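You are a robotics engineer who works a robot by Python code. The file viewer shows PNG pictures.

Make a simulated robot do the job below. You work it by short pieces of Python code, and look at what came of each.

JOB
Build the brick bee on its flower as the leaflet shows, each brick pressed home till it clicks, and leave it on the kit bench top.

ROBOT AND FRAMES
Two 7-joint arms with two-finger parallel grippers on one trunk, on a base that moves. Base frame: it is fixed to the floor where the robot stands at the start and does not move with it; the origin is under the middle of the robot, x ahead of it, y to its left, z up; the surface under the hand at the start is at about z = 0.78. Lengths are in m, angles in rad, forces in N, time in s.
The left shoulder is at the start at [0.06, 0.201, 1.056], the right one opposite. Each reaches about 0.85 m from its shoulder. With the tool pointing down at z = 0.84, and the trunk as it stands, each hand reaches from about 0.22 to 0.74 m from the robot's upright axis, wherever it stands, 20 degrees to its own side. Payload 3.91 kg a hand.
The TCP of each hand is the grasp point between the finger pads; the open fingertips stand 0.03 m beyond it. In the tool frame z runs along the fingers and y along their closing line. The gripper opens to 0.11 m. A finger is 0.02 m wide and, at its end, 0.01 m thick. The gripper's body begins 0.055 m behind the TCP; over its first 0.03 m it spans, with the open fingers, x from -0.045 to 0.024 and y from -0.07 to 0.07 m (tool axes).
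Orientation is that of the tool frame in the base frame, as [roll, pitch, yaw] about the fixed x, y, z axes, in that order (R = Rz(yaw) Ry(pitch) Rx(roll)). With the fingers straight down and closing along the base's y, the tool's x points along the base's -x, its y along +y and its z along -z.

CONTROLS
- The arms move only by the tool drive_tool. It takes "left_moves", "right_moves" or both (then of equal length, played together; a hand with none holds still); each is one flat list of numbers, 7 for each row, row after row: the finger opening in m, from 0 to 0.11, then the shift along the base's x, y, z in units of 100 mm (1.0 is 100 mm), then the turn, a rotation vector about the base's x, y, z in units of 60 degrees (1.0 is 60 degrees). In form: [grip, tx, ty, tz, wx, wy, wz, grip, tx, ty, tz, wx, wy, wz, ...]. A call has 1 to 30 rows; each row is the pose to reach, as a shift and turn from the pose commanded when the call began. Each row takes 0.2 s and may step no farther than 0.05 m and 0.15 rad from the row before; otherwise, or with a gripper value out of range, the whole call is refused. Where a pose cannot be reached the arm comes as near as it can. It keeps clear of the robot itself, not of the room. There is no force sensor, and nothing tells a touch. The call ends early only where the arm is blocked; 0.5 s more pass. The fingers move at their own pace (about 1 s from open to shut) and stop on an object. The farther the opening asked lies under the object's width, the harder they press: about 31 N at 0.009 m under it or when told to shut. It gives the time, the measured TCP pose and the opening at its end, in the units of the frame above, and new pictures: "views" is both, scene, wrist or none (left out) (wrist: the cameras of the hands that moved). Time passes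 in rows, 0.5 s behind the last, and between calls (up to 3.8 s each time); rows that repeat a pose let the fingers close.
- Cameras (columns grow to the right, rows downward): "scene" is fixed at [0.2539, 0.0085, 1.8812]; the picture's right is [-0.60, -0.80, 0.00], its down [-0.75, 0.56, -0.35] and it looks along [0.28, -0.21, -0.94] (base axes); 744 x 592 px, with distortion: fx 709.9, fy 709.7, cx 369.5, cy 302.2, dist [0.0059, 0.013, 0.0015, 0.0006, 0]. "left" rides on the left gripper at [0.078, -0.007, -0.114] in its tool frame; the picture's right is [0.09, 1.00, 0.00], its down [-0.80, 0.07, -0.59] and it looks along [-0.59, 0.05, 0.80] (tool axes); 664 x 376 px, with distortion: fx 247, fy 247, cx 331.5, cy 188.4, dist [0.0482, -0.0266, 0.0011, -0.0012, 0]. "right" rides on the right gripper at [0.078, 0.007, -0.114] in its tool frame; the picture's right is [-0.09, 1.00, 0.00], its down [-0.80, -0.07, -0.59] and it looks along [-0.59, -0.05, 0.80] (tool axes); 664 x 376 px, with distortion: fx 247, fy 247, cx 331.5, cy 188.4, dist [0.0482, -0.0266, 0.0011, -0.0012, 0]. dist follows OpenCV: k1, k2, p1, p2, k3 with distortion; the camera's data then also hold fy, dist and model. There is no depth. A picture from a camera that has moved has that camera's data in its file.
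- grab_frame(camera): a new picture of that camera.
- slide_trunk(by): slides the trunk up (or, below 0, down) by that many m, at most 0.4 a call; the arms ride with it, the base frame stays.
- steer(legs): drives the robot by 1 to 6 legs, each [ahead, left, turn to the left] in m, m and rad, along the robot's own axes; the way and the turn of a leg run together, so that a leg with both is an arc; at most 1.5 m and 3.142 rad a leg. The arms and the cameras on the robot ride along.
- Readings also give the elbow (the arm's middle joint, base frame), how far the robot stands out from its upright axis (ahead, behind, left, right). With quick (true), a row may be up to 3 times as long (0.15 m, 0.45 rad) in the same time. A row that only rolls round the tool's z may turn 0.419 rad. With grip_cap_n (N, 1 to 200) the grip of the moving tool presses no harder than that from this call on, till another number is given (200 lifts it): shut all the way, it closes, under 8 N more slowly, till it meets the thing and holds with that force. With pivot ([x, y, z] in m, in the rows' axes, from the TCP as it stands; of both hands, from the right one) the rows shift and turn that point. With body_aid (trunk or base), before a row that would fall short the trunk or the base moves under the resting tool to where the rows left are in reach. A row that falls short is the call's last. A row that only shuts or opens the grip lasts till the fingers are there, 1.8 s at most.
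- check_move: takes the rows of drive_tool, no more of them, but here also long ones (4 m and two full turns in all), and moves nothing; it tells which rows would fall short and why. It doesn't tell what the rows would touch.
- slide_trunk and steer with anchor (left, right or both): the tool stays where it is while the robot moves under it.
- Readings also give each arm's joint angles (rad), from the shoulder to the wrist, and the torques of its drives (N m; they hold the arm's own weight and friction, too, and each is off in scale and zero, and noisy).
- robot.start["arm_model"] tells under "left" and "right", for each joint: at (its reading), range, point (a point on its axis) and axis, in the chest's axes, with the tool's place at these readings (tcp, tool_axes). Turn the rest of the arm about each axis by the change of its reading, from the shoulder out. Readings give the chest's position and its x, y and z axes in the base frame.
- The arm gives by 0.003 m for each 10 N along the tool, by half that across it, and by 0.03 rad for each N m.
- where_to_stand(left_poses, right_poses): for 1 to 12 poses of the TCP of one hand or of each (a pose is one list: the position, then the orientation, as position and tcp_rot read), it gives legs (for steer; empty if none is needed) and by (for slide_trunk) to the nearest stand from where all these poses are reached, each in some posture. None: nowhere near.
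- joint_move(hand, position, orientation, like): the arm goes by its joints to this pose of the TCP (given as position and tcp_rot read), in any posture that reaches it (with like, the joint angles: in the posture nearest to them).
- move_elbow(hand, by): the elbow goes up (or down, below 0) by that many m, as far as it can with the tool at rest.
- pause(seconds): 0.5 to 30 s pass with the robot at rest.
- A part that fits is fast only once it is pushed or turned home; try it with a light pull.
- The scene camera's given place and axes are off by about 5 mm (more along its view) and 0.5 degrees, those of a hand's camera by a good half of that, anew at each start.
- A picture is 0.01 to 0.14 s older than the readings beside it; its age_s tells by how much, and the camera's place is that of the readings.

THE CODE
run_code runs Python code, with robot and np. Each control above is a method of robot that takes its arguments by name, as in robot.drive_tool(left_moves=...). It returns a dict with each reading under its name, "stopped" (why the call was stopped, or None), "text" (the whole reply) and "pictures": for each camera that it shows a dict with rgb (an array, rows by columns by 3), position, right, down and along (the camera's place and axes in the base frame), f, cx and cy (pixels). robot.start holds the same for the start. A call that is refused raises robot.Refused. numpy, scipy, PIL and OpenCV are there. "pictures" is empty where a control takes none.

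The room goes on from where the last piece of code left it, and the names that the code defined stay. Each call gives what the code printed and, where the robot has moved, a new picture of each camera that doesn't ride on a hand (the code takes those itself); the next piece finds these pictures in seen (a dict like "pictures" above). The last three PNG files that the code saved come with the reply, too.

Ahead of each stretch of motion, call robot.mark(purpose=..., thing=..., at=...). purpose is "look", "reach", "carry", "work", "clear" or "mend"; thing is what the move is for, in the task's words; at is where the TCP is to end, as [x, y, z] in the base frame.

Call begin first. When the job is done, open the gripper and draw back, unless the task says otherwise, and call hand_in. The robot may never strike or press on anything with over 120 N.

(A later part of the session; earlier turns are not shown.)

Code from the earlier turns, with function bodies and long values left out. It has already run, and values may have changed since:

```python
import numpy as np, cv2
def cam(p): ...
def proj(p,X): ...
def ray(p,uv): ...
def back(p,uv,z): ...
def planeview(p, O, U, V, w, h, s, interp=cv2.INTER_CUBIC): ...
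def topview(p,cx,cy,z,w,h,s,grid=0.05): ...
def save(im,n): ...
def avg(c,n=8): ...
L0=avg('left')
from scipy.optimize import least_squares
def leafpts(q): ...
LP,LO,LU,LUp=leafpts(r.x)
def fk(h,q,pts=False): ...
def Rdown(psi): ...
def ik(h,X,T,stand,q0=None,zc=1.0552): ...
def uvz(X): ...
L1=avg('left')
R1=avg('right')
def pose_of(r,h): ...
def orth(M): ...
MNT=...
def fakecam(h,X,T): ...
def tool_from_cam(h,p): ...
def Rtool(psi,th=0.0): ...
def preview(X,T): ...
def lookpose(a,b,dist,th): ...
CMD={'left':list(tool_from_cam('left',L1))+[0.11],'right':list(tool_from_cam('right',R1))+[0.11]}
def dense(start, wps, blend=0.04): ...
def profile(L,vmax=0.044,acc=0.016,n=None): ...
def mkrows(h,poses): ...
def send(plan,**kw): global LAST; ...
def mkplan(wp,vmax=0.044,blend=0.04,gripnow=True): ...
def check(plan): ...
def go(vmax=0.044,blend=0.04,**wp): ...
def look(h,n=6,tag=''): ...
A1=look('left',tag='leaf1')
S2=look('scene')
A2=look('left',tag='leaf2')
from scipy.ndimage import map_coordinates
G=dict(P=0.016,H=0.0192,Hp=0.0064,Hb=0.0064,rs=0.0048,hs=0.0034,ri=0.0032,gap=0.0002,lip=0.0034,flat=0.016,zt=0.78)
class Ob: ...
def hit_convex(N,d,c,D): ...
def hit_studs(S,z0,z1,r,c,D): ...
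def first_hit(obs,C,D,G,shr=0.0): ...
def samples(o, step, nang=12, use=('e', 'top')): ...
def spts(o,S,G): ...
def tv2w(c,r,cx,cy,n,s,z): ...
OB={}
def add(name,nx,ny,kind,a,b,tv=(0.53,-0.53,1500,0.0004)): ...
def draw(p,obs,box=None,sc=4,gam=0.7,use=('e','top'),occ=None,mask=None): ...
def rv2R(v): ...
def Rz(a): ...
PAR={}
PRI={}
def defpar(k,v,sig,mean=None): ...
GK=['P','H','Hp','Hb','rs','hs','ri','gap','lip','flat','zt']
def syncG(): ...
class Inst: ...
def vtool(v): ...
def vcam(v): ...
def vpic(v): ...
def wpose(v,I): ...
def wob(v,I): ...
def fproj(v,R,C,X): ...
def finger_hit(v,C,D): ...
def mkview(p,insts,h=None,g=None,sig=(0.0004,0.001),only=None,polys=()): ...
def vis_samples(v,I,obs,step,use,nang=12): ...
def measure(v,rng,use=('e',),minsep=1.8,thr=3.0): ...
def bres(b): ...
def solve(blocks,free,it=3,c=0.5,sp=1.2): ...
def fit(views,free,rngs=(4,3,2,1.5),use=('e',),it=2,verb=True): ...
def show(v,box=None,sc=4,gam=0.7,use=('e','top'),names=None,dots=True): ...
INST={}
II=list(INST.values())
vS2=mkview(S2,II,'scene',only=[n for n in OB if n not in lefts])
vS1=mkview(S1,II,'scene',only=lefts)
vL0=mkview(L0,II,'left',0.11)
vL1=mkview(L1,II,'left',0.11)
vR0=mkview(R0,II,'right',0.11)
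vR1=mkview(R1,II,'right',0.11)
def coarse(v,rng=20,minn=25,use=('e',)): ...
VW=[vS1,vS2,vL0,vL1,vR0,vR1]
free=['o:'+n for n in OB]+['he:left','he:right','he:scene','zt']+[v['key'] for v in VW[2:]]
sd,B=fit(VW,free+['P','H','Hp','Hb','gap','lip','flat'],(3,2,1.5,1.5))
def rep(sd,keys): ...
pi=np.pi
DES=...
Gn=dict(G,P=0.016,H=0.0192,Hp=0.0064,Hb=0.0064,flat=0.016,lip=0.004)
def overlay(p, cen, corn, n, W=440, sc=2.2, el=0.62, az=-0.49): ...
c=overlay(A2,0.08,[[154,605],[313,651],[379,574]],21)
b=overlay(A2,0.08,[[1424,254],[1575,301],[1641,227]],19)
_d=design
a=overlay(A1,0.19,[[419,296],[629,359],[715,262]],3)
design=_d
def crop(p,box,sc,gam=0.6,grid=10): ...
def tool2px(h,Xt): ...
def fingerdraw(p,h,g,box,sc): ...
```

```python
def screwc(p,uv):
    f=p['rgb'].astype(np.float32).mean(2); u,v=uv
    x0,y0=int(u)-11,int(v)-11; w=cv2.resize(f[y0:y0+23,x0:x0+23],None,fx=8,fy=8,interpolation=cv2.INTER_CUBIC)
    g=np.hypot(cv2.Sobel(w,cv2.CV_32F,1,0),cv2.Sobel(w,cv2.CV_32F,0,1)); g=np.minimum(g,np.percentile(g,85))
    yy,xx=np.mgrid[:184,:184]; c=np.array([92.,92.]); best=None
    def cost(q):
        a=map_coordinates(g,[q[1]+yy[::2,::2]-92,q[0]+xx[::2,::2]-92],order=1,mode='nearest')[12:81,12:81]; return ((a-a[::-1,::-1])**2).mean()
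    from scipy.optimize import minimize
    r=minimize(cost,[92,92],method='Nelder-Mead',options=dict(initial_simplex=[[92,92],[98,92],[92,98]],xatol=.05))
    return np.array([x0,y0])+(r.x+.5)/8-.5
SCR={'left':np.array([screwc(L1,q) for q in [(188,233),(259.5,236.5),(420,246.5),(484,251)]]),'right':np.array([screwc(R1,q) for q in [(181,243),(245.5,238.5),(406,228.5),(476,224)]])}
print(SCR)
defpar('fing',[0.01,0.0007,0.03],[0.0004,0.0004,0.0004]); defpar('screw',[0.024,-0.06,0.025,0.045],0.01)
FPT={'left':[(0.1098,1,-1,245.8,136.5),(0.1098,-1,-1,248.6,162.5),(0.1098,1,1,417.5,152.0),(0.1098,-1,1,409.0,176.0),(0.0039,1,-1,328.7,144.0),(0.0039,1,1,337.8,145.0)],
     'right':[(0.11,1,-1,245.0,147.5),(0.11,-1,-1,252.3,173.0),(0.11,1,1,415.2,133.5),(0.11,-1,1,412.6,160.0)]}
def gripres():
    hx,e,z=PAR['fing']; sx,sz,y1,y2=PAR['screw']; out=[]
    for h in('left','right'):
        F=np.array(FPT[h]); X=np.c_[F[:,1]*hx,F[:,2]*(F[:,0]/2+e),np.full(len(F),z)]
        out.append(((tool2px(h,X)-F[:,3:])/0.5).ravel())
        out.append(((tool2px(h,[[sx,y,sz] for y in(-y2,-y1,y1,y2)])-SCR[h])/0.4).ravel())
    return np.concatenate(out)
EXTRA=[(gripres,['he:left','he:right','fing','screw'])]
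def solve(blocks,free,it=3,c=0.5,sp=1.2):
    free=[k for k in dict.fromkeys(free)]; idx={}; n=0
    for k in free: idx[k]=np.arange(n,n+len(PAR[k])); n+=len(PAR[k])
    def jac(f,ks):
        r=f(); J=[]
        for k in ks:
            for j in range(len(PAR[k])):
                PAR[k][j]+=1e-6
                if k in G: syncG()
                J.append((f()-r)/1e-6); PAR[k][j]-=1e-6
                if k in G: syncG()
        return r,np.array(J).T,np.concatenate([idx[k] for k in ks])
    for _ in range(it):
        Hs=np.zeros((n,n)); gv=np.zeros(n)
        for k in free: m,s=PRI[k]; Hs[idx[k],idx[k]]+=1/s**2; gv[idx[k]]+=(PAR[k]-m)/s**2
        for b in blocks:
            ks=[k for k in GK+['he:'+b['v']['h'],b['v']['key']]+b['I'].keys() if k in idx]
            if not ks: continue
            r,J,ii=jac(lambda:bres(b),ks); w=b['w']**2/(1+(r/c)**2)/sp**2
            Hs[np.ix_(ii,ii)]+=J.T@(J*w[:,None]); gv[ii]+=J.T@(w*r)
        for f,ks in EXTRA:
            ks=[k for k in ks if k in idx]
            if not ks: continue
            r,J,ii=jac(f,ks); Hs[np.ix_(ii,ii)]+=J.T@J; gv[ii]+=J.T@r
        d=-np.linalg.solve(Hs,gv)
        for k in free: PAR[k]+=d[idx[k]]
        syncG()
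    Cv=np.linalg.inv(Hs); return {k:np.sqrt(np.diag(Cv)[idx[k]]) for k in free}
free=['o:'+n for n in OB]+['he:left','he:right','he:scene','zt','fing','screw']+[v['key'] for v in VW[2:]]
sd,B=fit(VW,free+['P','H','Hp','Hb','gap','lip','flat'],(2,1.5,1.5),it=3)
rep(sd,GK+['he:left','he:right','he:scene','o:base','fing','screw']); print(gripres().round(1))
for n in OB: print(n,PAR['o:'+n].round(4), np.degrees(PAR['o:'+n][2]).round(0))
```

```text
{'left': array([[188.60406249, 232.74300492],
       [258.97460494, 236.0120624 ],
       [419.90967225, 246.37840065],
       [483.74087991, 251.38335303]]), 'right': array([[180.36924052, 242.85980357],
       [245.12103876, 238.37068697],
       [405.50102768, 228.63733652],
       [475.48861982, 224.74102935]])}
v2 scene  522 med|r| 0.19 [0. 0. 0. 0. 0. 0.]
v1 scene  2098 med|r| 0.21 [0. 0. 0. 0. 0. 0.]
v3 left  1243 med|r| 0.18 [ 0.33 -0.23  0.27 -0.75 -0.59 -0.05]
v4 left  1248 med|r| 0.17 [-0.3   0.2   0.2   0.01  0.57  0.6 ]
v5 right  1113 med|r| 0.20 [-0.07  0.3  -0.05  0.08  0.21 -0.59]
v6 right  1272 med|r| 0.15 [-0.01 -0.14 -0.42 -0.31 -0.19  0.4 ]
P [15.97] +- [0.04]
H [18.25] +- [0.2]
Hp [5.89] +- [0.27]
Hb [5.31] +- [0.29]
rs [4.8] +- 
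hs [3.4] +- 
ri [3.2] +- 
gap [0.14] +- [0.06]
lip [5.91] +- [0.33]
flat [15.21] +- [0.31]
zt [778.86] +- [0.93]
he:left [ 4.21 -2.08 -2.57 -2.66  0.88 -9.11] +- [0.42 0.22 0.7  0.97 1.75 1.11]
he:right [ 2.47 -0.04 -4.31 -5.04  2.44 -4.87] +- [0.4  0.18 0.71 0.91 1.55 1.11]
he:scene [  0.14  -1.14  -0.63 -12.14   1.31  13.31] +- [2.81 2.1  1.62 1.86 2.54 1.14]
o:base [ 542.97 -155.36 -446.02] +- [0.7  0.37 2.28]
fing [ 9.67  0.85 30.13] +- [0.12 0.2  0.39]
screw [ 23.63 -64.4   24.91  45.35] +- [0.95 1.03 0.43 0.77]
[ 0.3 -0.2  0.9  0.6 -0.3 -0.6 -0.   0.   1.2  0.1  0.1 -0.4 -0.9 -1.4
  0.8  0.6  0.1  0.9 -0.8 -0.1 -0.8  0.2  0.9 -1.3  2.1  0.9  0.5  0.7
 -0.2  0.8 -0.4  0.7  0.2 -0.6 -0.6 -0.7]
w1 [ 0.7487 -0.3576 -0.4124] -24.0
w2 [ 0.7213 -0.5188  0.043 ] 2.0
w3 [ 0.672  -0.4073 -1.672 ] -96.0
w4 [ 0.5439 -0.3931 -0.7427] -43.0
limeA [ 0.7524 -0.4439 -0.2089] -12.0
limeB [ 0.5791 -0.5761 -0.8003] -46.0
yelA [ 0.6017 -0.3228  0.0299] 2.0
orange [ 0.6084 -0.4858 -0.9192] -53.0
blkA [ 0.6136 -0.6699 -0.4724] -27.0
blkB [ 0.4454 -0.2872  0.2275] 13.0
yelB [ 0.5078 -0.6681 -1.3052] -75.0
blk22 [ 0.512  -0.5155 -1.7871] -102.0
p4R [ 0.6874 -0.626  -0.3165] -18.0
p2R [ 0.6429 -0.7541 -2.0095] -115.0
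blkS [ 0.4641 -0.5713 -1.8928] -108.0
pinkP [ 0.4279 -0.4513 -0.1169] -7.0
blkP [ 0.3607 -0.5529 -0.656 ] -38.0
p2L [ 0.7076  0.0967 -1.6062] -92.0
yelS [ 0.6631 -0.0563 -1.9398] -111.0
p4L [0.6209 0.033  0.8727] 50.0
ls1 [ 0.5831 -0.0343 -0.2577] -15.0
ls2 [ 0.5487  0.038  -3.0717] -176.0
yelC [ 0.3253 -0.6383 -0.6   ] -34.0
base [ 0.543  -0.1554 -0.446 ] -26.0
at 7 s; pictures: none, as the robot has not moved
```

```python
vA1=mkview(A1,II); vA2=mkview(A2,II); pS=vpic(vS2); pA1=vpic(vA1); pA2=vpic(vA2); pL1=vpic(vL1); pR1=vpic(vR1); pL0=vpic(vL0)
save(crop(A1,(0,0,664,376),2.6,0.55,20),'a.png')
save(crop(A2,(0,0,664,376),2.6,0.55,20),'b.png')
save(crop(S2,(300,0,744,200),4,0.8,20),'c.png')
e=back(pS,[[200,497],[700,345]],G['zt']); d=e[1]-e[0]; print(e,np.arctan2(d[1],d[0])+pi/2)
```

```text
[[ 0.48126911  0.1416915   0.77885851]
 [ 0.21023319 -0.64006565  0.77885851]] -0.33373275383285583
at 7 s; pictures: a.png, b.png, c.png
```

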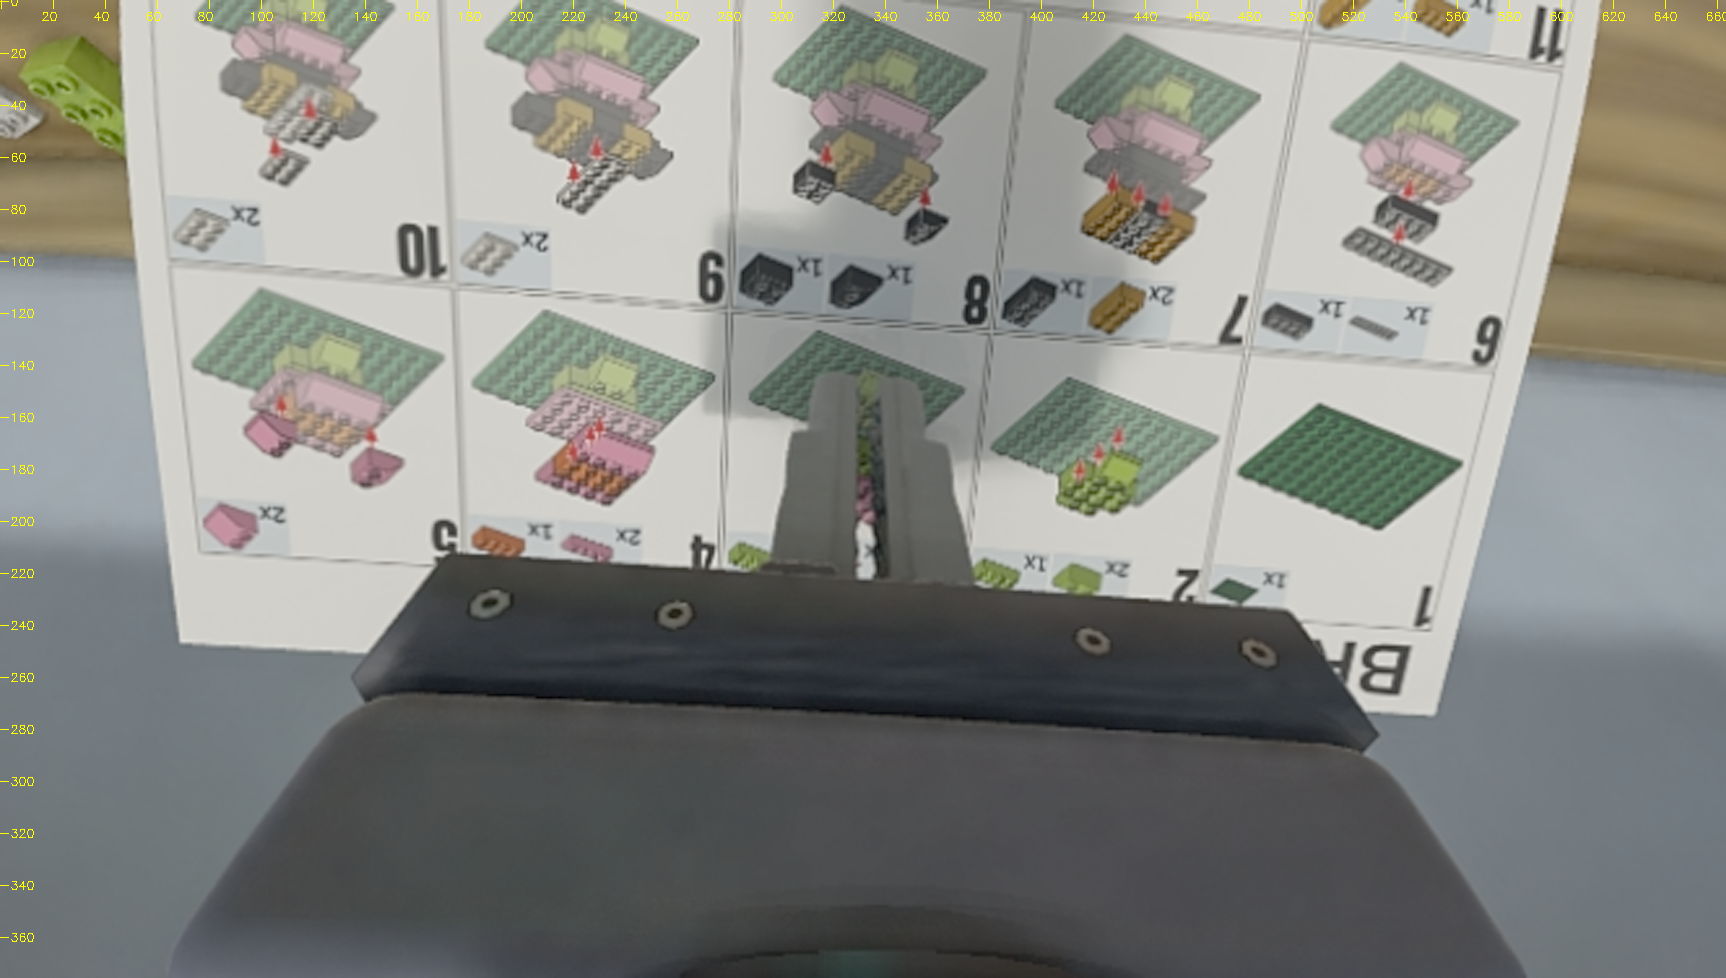

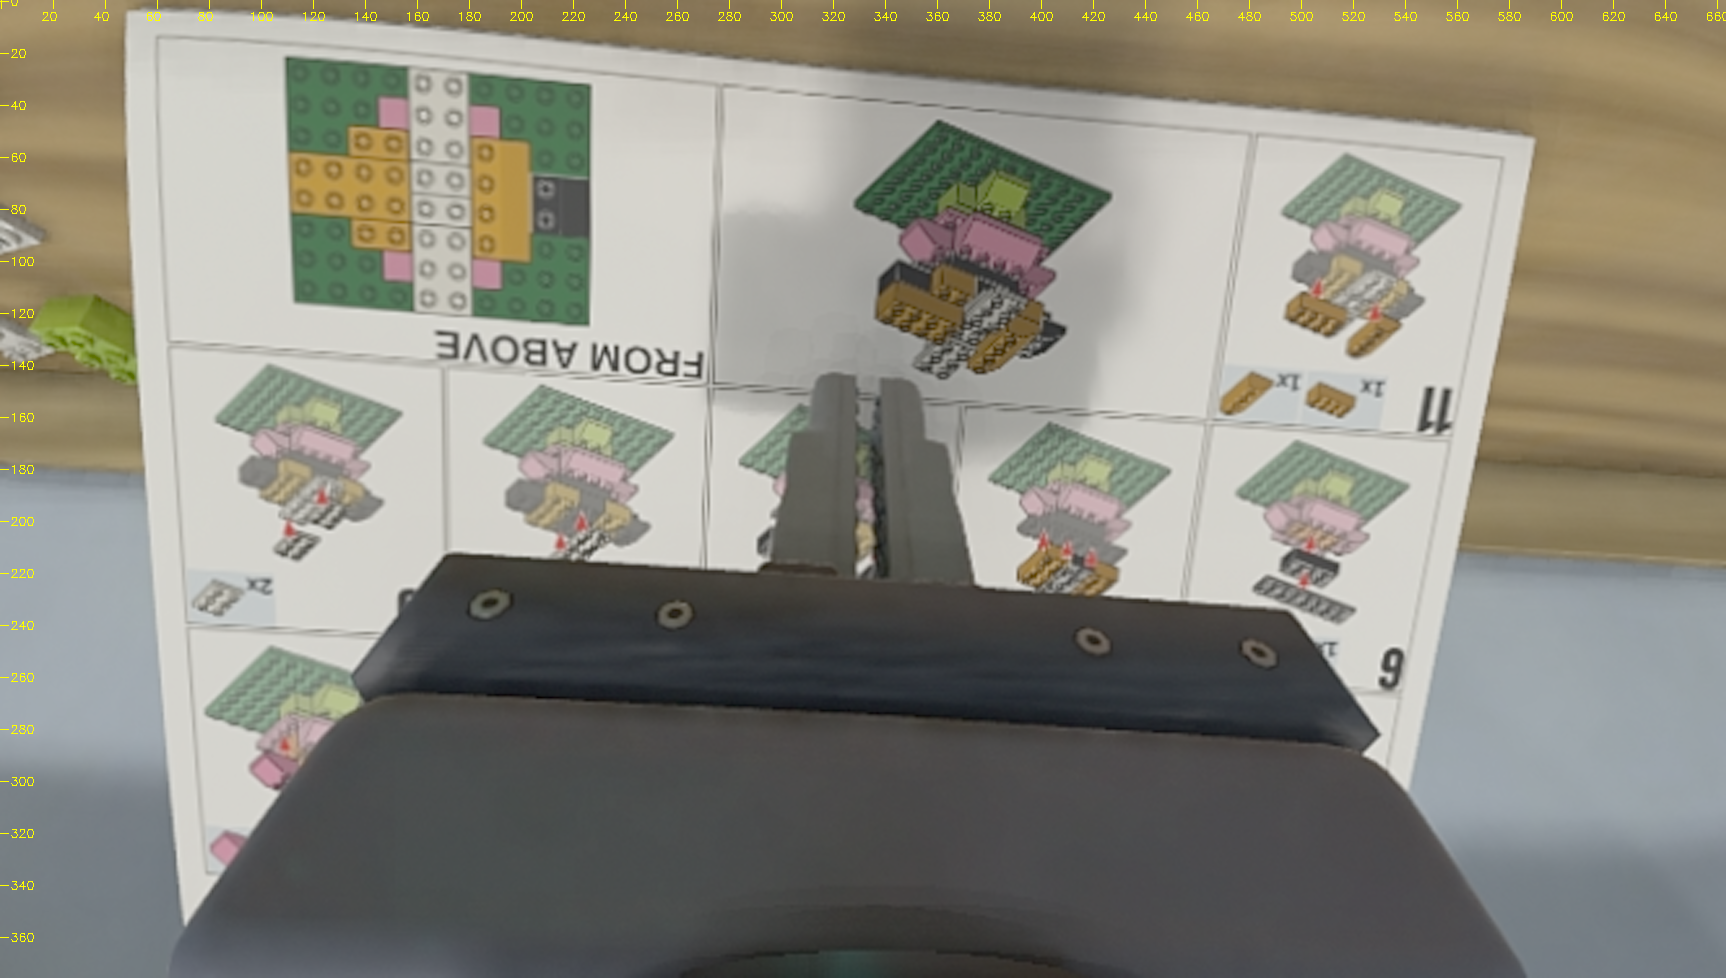

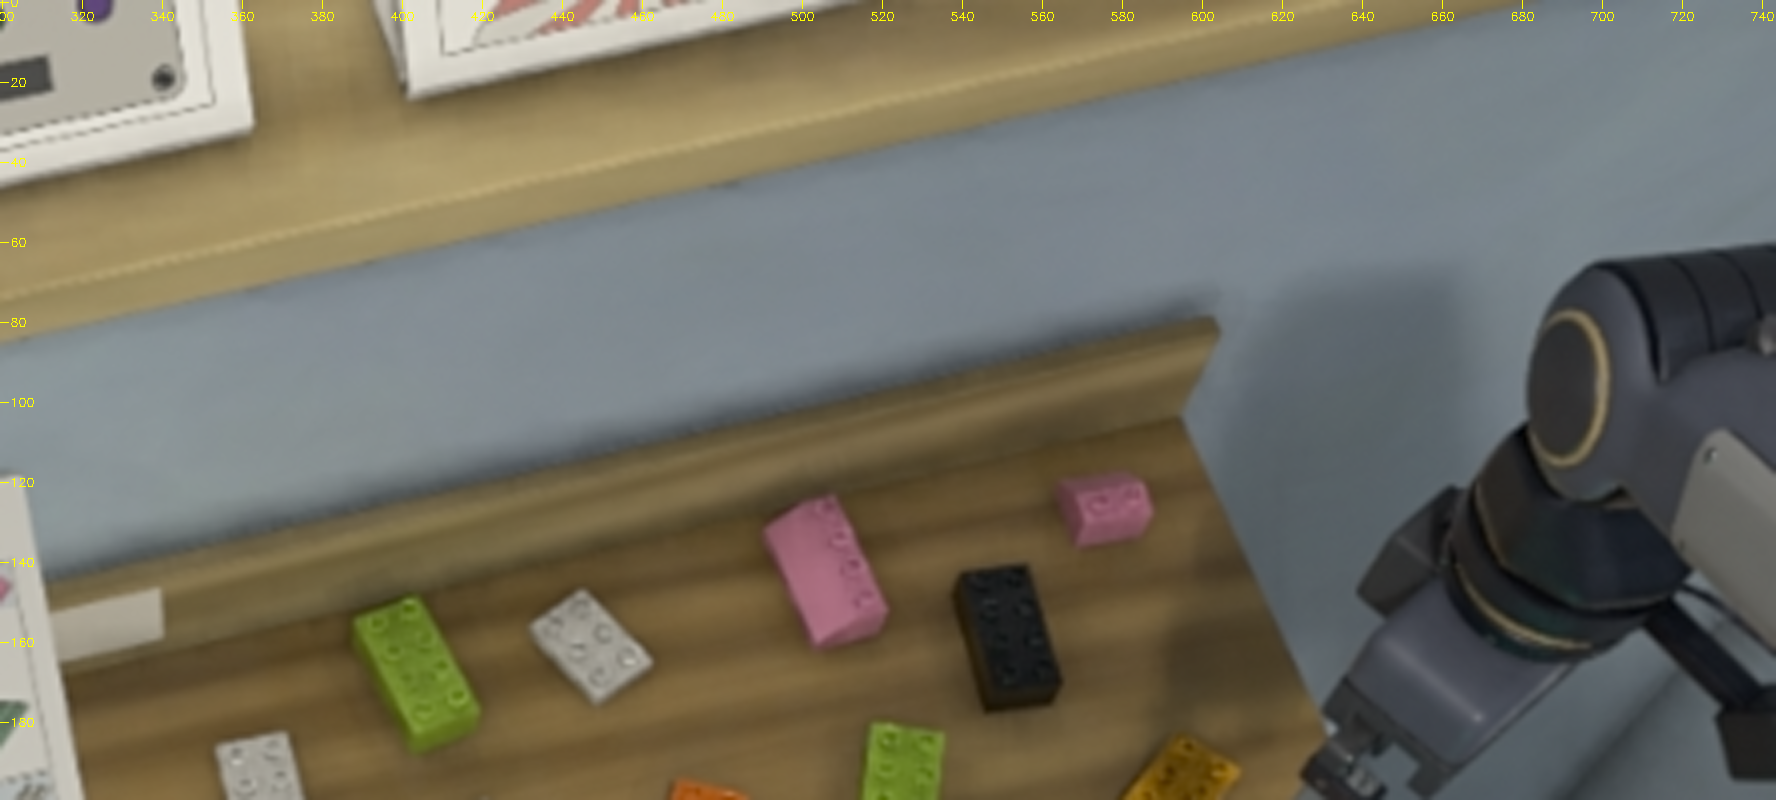

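```python
e=back(pS,[[594.5,104],[315,165.5]],G['zt']); d=e[1]-e[0]; al=np.arctan2(d[1],d[0])-pi/2; print(e,al)
ub=np.array([np.cos(al),np.sin(al)]); vb=np.array([-ub[1],ub[0]])
print('foot',uvz(e[0]))
for z in(0.83,0.835,0.84,0.845): print(z,uvz(back(pS,[604.5,82],z)),uvz(back(pS,[602.5,78.5],z)))
print('wall/floor',uvz(back(pR1,[160,51],0)),uvz(back(pR1,[242,80.5],0)),uvz(back(vpic(vR0),[152,97],0)),uvz(back(vpic(vR0),[183,104],0)))
def atu(p,px,u):
    C,D=ray(p,px); t=(u-C[:2]@ub)/(D[0,:2]@ub); return uvz(C+D[0]*t)
print('A1 low corners',atu(pA1,[5,374],0.93),atu(pA1,[660,374],0.93),uvz(pA1['position']))
print('foot A1',uvz(back(pA1,[10,60],G['zt'])),uvz(back(pA1,[630,107],G['zt'])))
for z in(0.83,0.84,0.85): print(uvz(back(pA1,[10,96],z)),uvz(back(pA1,[630,140],z)),uvz(back(pA2,[630,215],z)))
for n in['limeA','p4R','p2R','w2','w1','blkA','yelS','base']:
    o=wob(vS2,INST[n]); V=o.verts(G)[0]@o.R.T+o.X; print(n,uvz(o.X),(V[:,:2]@ub).max().round(4))
save(crop(S2,(600,60,744,240),7,0.6,20),'a.png')
# gripper rail ends and housing in the tool frame, from the left camera
def px2tool(h,uv,x):
    e=PAR['he:'+h]; c,Rm=MNT[h]; R=Rm@rv2R(e[3:]).T; p=dict(L0,position=c+e[:3],right=R[0],down=R[1],along=R[2]); C,D=ray(p,uv); return (C+D*((x-C[0])/D[:,0])[:,None]).round(4)
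print(px2tool('left',[[171,212],[135,260],[495,234],[529,282],[140,268],[66,372],[586,374],[120,251],[151,207]],0.024))
```

```text
[[ 0.65909626 -0.81983461  0.77885851]
 [ 0.85350963 -0.32270493  0.77885851]] -0.37278597475282305
foot [ 0.912 -0.523  0.779]
0.83 [ 0.921 -0.529  0.83 ] [ 0.929 -0.528  0.83 ]
0.835 [ 0.918 -0.526  0.835] [ 0.926 -0.525  0.835]
0.84 [ 0.914 -0.523  0.84 ] [ 0.922 -0.522  0.84 ]
0.845 [ 0.911 -0.52   0.845] [ 0.919 -0.519  0.845]
wall/floor [ 0.939 -1.017  0.   ] [ 0.925 -0.701  0.   ] [ 0.943 -1.019  0.   ] [ 0.937 -0.894  0.   ]
A1 low corners [ 0.93  -0.094  1.18 ] [0.93  0.677 1.158] [0.601 0.236 1.056]
foot A1 [ 0.912 -0.244  0.779] [0.904 0.714 0.779]
[ 0.931 -0.237  0.83 ] [0.919 0.713 0.83 ] [0.924 0.759 0.83 ]
[ 0.917 -0.216  0.84 ] [0.905 0.692 0.84 ] [0.897 0.723 0.84 ]
[ 0.902 -0.196  0.85 ] [0.891 0.671 0.85 ] [0.87  0.686 0.85 ]
limeA [ 0.862 -0.139  0.779] 0.8964
p4R [ 0.868 -0.333  0.779] 0.9009
p2R [ 0.873 -0.468  0.779] 0.8902
w2 [ 0.861 -0.221  0.779] 0.8889
w1 [ 0.828 -0.06   0.779] 0.8519
blkA [ 0.815 -0.4    0.779] 0.8487
yelS [0.638 0.189 0.779] 0.654
base [0.562 0.053 0.779] 0.6464
[[ 0.024  -0.0538 -0.0568]
 [ 0.024  -0.0535 -0.075 ]
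 [ 0.024   0.0533 -0.0566]
 [ 0.024   0.0531 -0.0748]
 [ 0.024  -0.051  -0.0773]
 [ 0.024  -0.0511 -0.0996]
 [ 0.024   0.0516 -0.0971]
 [ 0.024  -0.0587 -0.0725]
 [ 0.024  -0.0607 -0.0551]]
at 7 s; pictures: a.png
```

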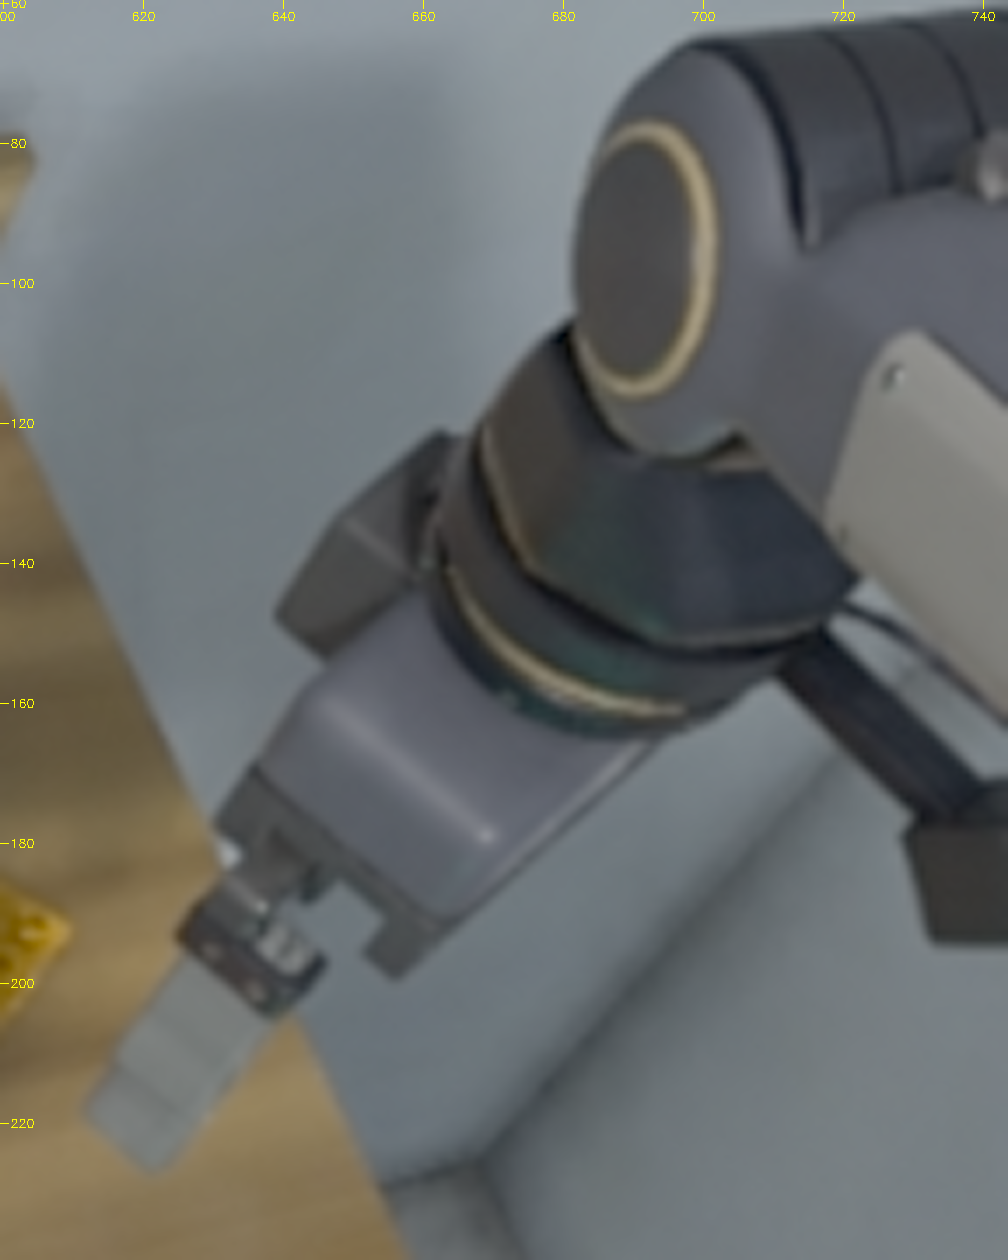

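```python
DES=[('limeB',0,0,0,0,0),('ls1',0,2,0,0,0),('ls2',0,-2,0,0,pi),('limeA',0,0,1,0,0),('pinkP',0,0,2,0,0),
     ('orange',0,0,2,1,0),('p4R',0,2,2,1,0),('p4L',0,-2,2,1,pi),('p2L',3,0,2,1,-pi/2),('p2R',-3,0,2,1,pi/2),
     ('blkA',0,0,3,1,0),('blkP',0,0,4,1,0),('blkB',0,0,4,2,pi/2),('yelA',2,0,4,2,pi/2),('yelB',-2,0,4,2,-pi/2),
     ('blkS',4,0,4,2,-pi/2),('blk22',-4,0,4,2,-pi/2),('w4',0,1.5,5,2,pi/2),('w3',0,-1.5,5,2,pi/2),('w1',0,2.5,5,3,pi/2),('w2',0,-2.5,5,3,pi/2),('yelS',2,0,5,2,-pi/2),('yelC',-3,0,5,2,0)]
LOC={d[0]:d[1:] for d in DES}
def wrap(a): return (a+pi)%(2*pi)-pi
def grasp_pose(name,dpsi,tipz,off=(0,0)):
    # dpsi: tool heading relative to the brick's yaw; off: TCP offset in the brick's axes; tipz: fingertips above the brick's bottom
    R,X=INST[name].pose(); yaw=np.arctan2(R[1,0],R[0,0])
    return X+R@[off[0],off[1],0]+[0,0,tipz+0.03],Rdown(yaw+dpsi)
BIAS={'left':np.array([-0.0012,0.0015,0.001]),'right':np.zeros(3)}
X,T=grasp_pose('limeB',0,0.007)
robot.mark(purpose='reach',thing='lime 2x4 brick (step 2)',at=X.round(3).tolist())
r=go(right=[(X+[0,0,0.04],T,0.052)])
p=look('right',tag='limeB hover'); v=mkview(p,list(INST.values()),sig=(0.0007,0.0015)); VW.append(v)
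sd,B=fit([v],[v['key']],(3,2,1.5))
save(show(v,(0,0,664,240),2.6),'a.png'); save(show(v,(260,60,400,200),9,dots=False),'b.png')
```

```text
right t 9.6 camX [ 0.5779 -0.5736  0.8561] cam-cmd mm [-1.18  2.47  0.2 ] mrad [-3.7  1.3  3.7] read-cmd [-2.   1.8 -1.3] g 0.0522
v9 right limeB hover 1115 med|r| 0.20 [-0.14 -1.4  -1.28  0.28 -0.47  0.28]
at 10 s; pictures: scene, a.png, b.png
```

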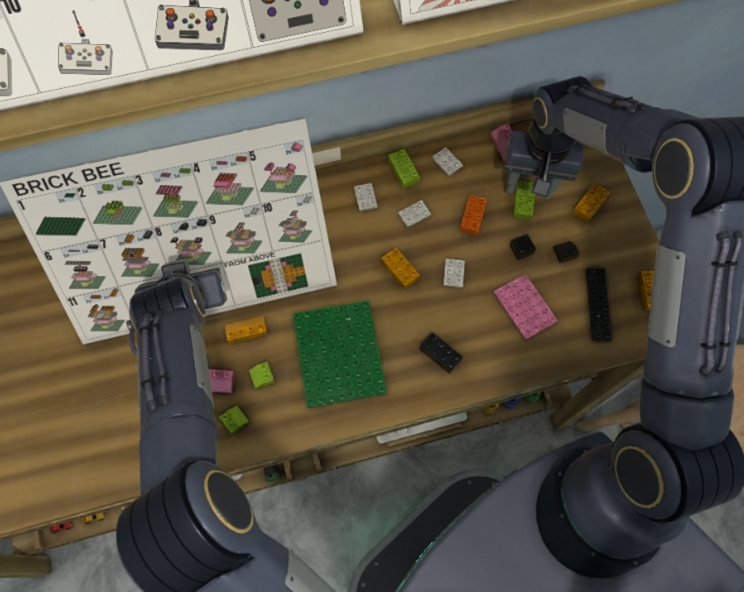

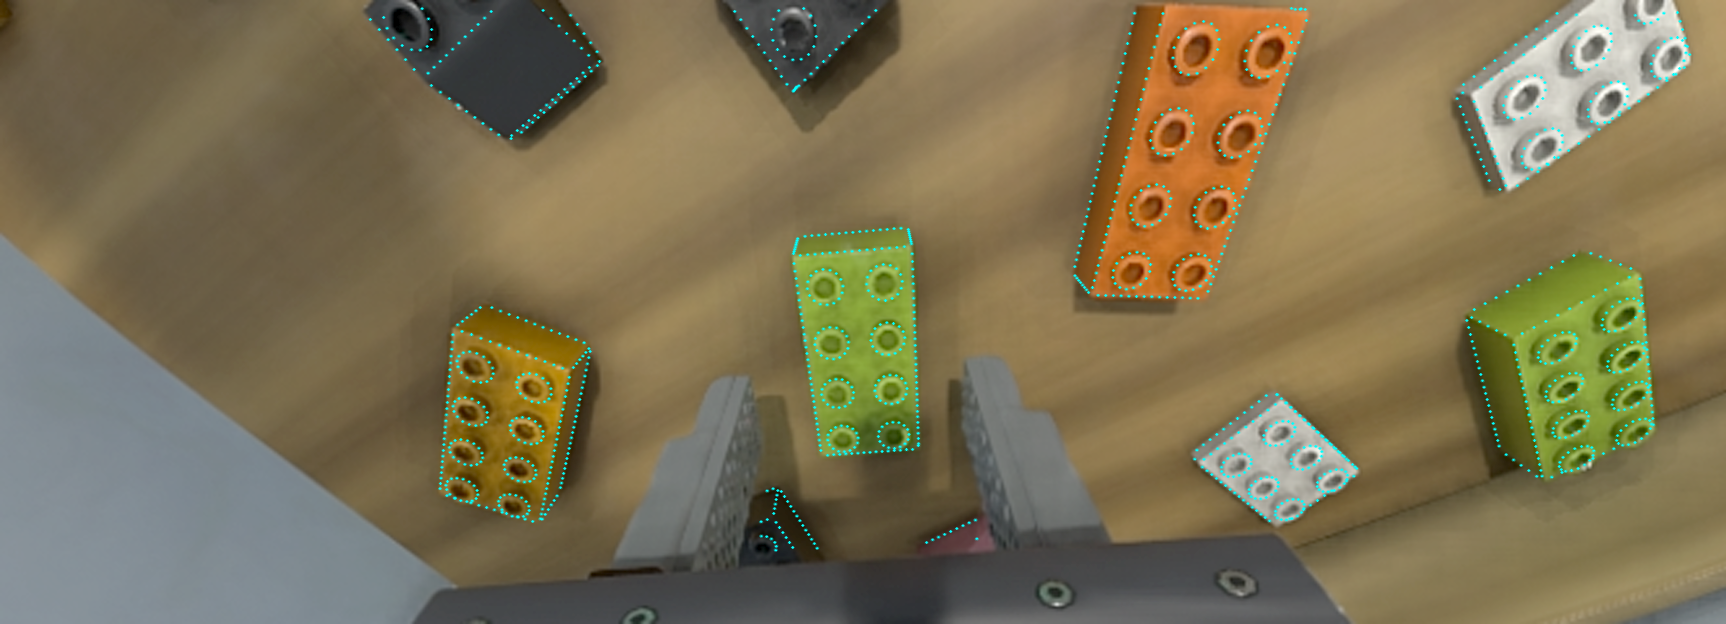

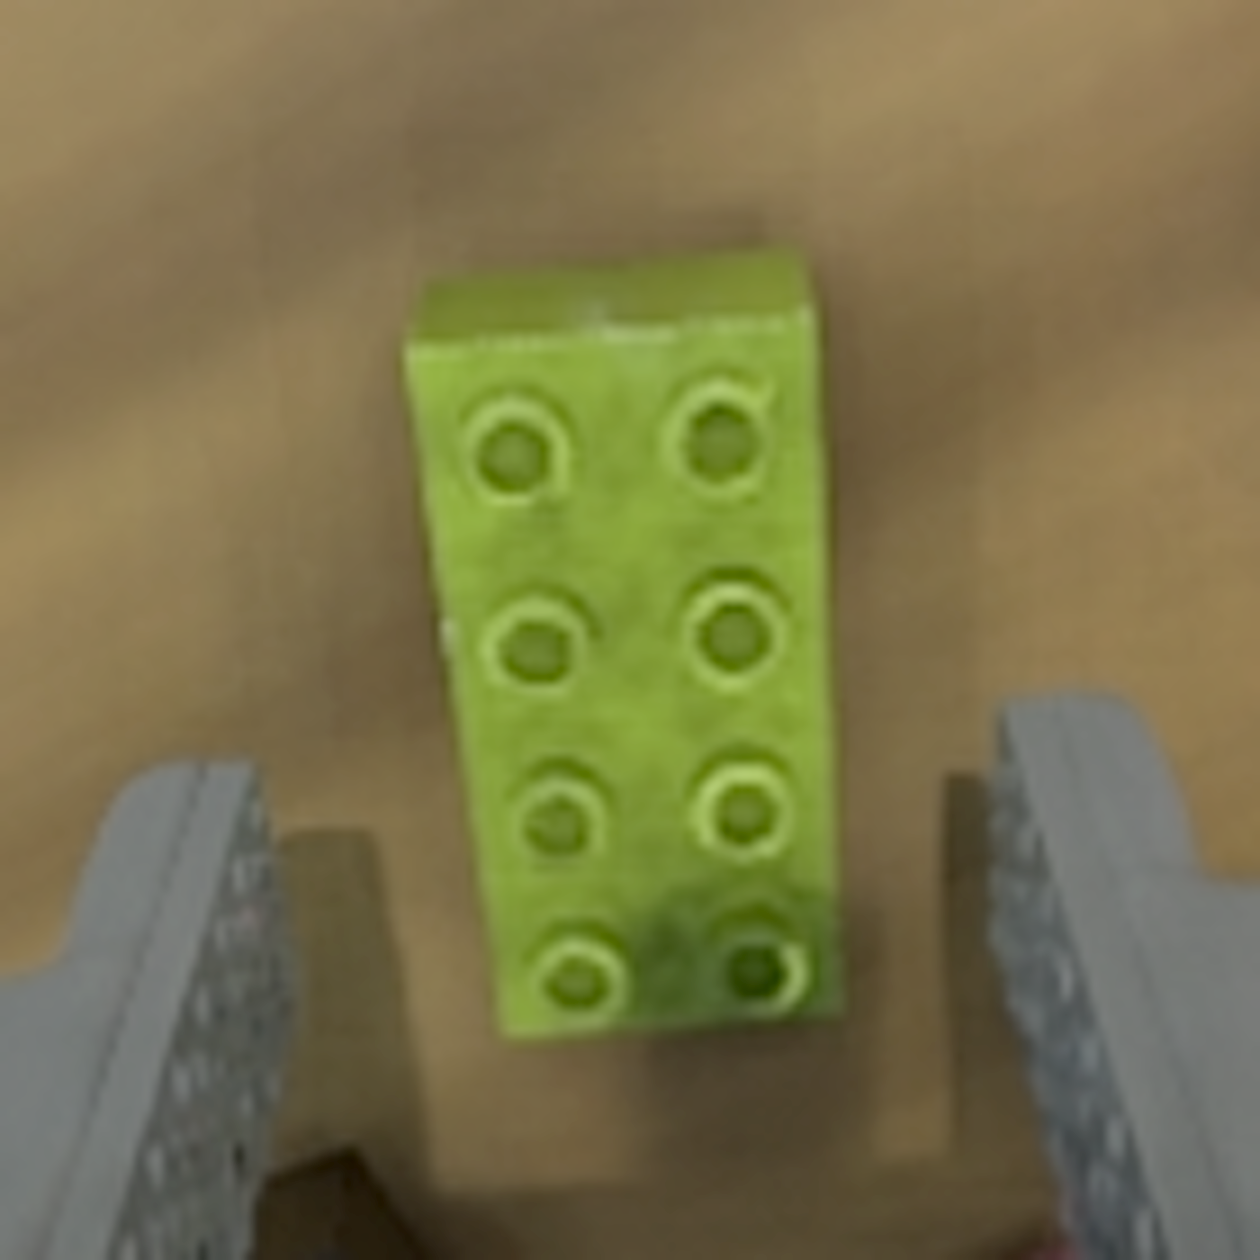

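```python
def fit(views,free,rngs=(4,3,2,1.5),it=2,verb=True):
    for rng in rngs:
        B=[b for v in views for b in measure(v,rng,v.get('use',('e',)) if rng<=2 else ('e',))]
        sd=solve(B,free,it,c=max(0.4,rng*0.3))
    if verb:
        for v in views:
            r=np.concatenate([bres(b) for b in B if b['v'] is v]+[[0]]); print(v['key'],v['h'],v.get('tag',''),len(r),'med|r| %.2f'%np.median(abs(r)),(PAR[v['key']]*1e3).round(2))
    return sd,B
for w in VW[2:]: PRI[w['key']][1][:]=[0.0008]*3+[0.0015]*3
v['use']=('e','top','in')
free=['o:'+n for n in OB]+['he:left','he:right','he:scene','fing','screw']+[v['key'] for v in VW[2:]]
sd,B=fit(VW,free+GK,(2,1.5,1.2),it=2)
rep(sd,GK+['he:left','he:right','he:scene','o:base','o:limeB'])
save(show(v,(400,0,664,190),6.5,use=('e','top','in')),'a.png')
def intool(v,I):
    R,X=wpose(v,I); Xt,T=vtool(v); return T.T@(X-Xt),T.T@R
x,R=intool(v,INST['limeB']); print(x*1e3,R.round(4))
```

```text
v2 scene  518 med|r| 0.19 [0. 0. 0. 0. 0. 0.]
v1 scene  2066 med|r| 0.21 [0. 0. 0. 0. 0. 0.]
v3 left  1219 med|r| 0.17 [ 0.53 -0.35  0.71 -0.85 -0.38  0.1 ]
v4 left  1200 med|r| 0.15 [-0.32  0.33  0.61 -0.13  0.62  0.98]
v5 right  1095 med|r| 0.20 [-0.    0.72  0.1  -0.15  0.15 -0.88]
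v6 right  1241 med|r| 0.15 [ 0.02  0.38 -0.68  0.25 -0.66  0.59]
v9 right limeB hover 2178 med|r| 0.16 [-0.42 -0.58 -0.74  0.07  0.36  0.11]
P [15.96] +- [0.04]
H [18.38] +- [0.16]
Hp [5.86] +- [0.18]
Hb [5.35] +- [0.29]
rs [4.58] +- [0.08]
hs [4.15] +- [0.15]
ri [2.88] +- [0.07]
gap [0.15] +- [0.05]
lip [5.94] +- [0.31]
flat [15.44] +- [0.31]
zt [779.45] +- [0.98]
he:left [ 4.02 -2.08 -2.44 -3.01  1.63 -9.04] +- [0.4  0.24 0.69 1.13 1.62 1.28]
he:right [ 2.38 -0.14 -4.13 -5.51  2.05 -5.45] +- [0.38 0.19 0.68 0.93 1.47 1.26]
he:scene [  1.15  -2.12  -0.91 -11.41   2.17  13.7 ] +- [2.63 2.25 1.84 1.95 2.27 1.26]
o:base [ 542.7  -155.19 -445.61] +- [0.68 0.52 2.36]
o:limeB [ 578.76 -575.23 -798.41] +- [0.65 0.53 4.31]
[-1.57362705  0.47439527 75.86975299] [[-1.     -0.0019 -0.0014]
 [-0.0019  1.     -0.0037]
 [ 0.0014 -0.0037 -1.    ]]
at 10 s; pictures: a.png
```

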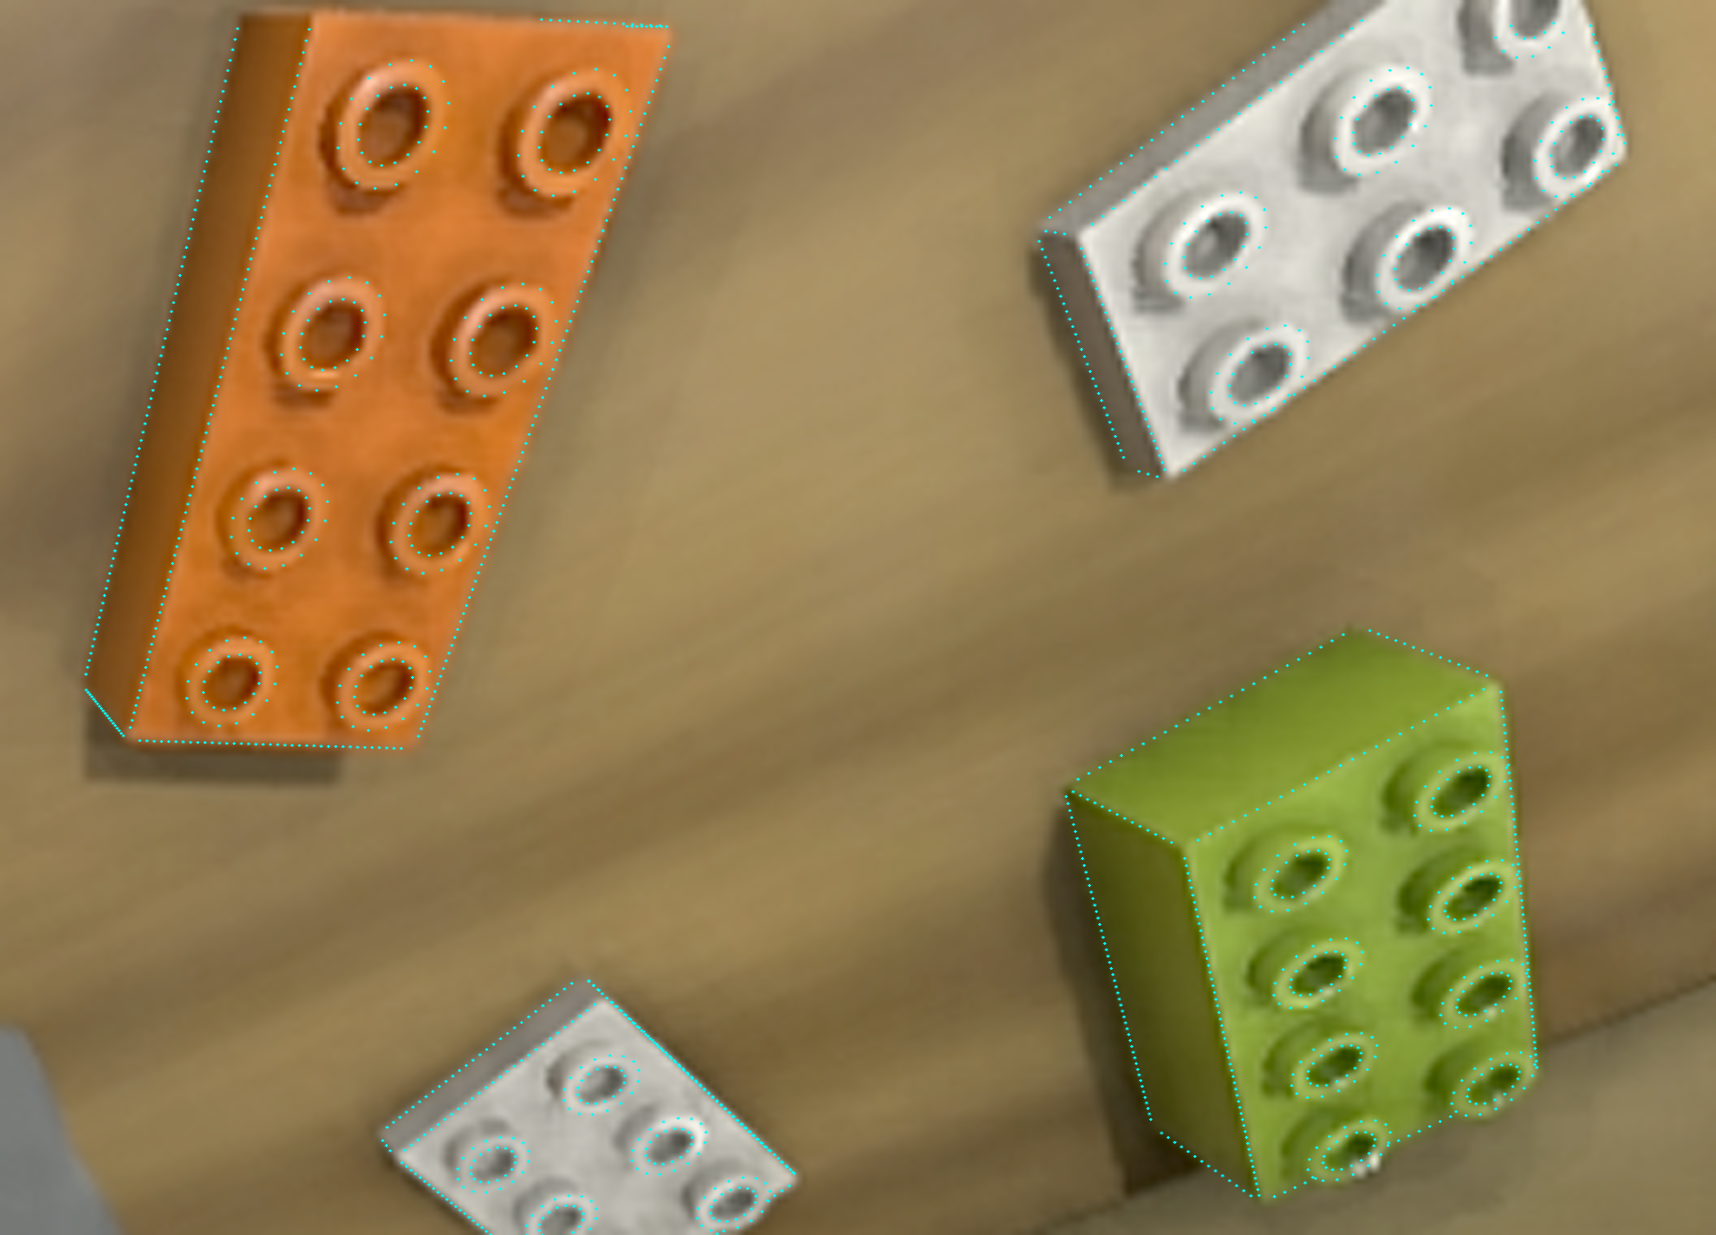

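```python
G.update(bt=0.0006,bb=0.0002); GK=GK+['bt']; defpar('bt',0.0006,0.0005)
for k,val,s in(('P',0.016,1e-6),('H',0.0192,1e-6),('Hp',0.0064,1e-6),('Hb',0.0064,5e-4),('hs',0.0035,4e-4)): defpar(k,val,s)
syncG()
def _verts(s,G):
    a=s.nx*G['P']/2-G['gap']; b=s.ny*G['P']/2-G['gap']; h=s.h(G)-G.get('bt',0); z=G.get('bb',0)
    pr=[(-b,z),(b,z),(b,G['lip']),(-s.ny*G['P']/2+G['flat'],h),(-b,h)] if s.kind=='s' else [(-b,z),(b,z),(b,h),(-b,h)]
    return np.array([(-a,y,z) for y,z in pr]+[(a,y,z) for y,z in pr]),len(pr)
Ob.verts=_verts
sd,B=fit(VW,free+GK,(1.5,1.2),it=2,verb=False); rep(sd,GK)
def to_cmd(v,X,T):
    Xt,Tt=vtool(v); Xc,Tc,_=v['cmd']
    return Xc+(X-Xt),T@Tt.T@Tc
def rows_to(h,X,T,g,vmax=0.02): return mkplan({h:[(X,T,g)]},vmax)[h]
X,T=grasp_pose('limeB',0,0.007); Xc,Tc=to_cmd(v,X,T); print(Xc-CMD['right'][0])
ps=rows_to('right',Xc,Tc,0.046); ps+=[(Xc,Tc,0.0)]; print(len(ps))
r=send({'right':ps}); print(r['text'])
p=look('right',tag='limeB held')
save(crop(p,(200,40,470,230),6),'a.png')
```

```text
P [16.] +- [0.]
H [19.2] +- [0.]
Hp [6.4] +- [0.]
Hb [6.13] +- [0.25]
rs [4.59] +- [0.08]
hs [3.63] +- [0.17]
ri [2.89] +- [0.07]
gap [0.17] +- [0.04]
lip [6.1] +- [0.32]
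flat [15.64] +- [0.3]
zt [778.94] +- [0.89]
bt [0.59] +- [0.13]
[ 0.00137306 -0.00114805 -0.03929458]
5
t: 11.6
left_position: [0.7204, -0.0177, 0.9154]
left_tcp_rot: [3.139, 0.548, 2.741]
left_gripper_width: 0.0039
left_joint angles: [-0.138, 0.965, 0.04, 1.243, -0.344, 0.49, -0.164]
left_joint torques: [-7.83, -17.47, 3.22, -5.14, 0.08, -0.4, -0.09]
left_elbow: [0.3633, 0.1074, 1.252]
right_position: [0.5778, -0.576, 0.8157]
right_tcp_rot: [3.136, -0.002, 2.344]
right_gripper_width: 0.0307
right_joint angles: [0.442, 0.791, -0.195, 1.398, -0.211, 0.78, 0.468]
right_joint torques: [-5.94, -18.24, 1.28, -2.9, 0.04, -0.11, -0.15]
right_elbow: [0.3698, -0.507, 1.2435]
right joints allow a turn about the tool's z of: [3.316, -4.014]
trunk travel left (down, up): [-0.5, 0.09]
robot x, y, heading: [0.0509, -0.1566, 0.097]
stands out: [0.705, 0.287, 0.299, 0.524]
chest position: [0.056, -0.1575, 1.0564]
chest axes: [[0.995, 0.0997, -0.0026], [-0.0997, 0.995, 0.0008], [0.0026, -0.0006, 1.0]]
right t 11.6 camX [ 0.5788 -0.5754  0.8162] cam-cmd mm [-1.64  1.79 -0.38] mrad [0.8 0.6 6.3] read-cmd [-2.6  1.2 -0.9] g 0.0307
at 12 s; pictures: scene, a.png
```

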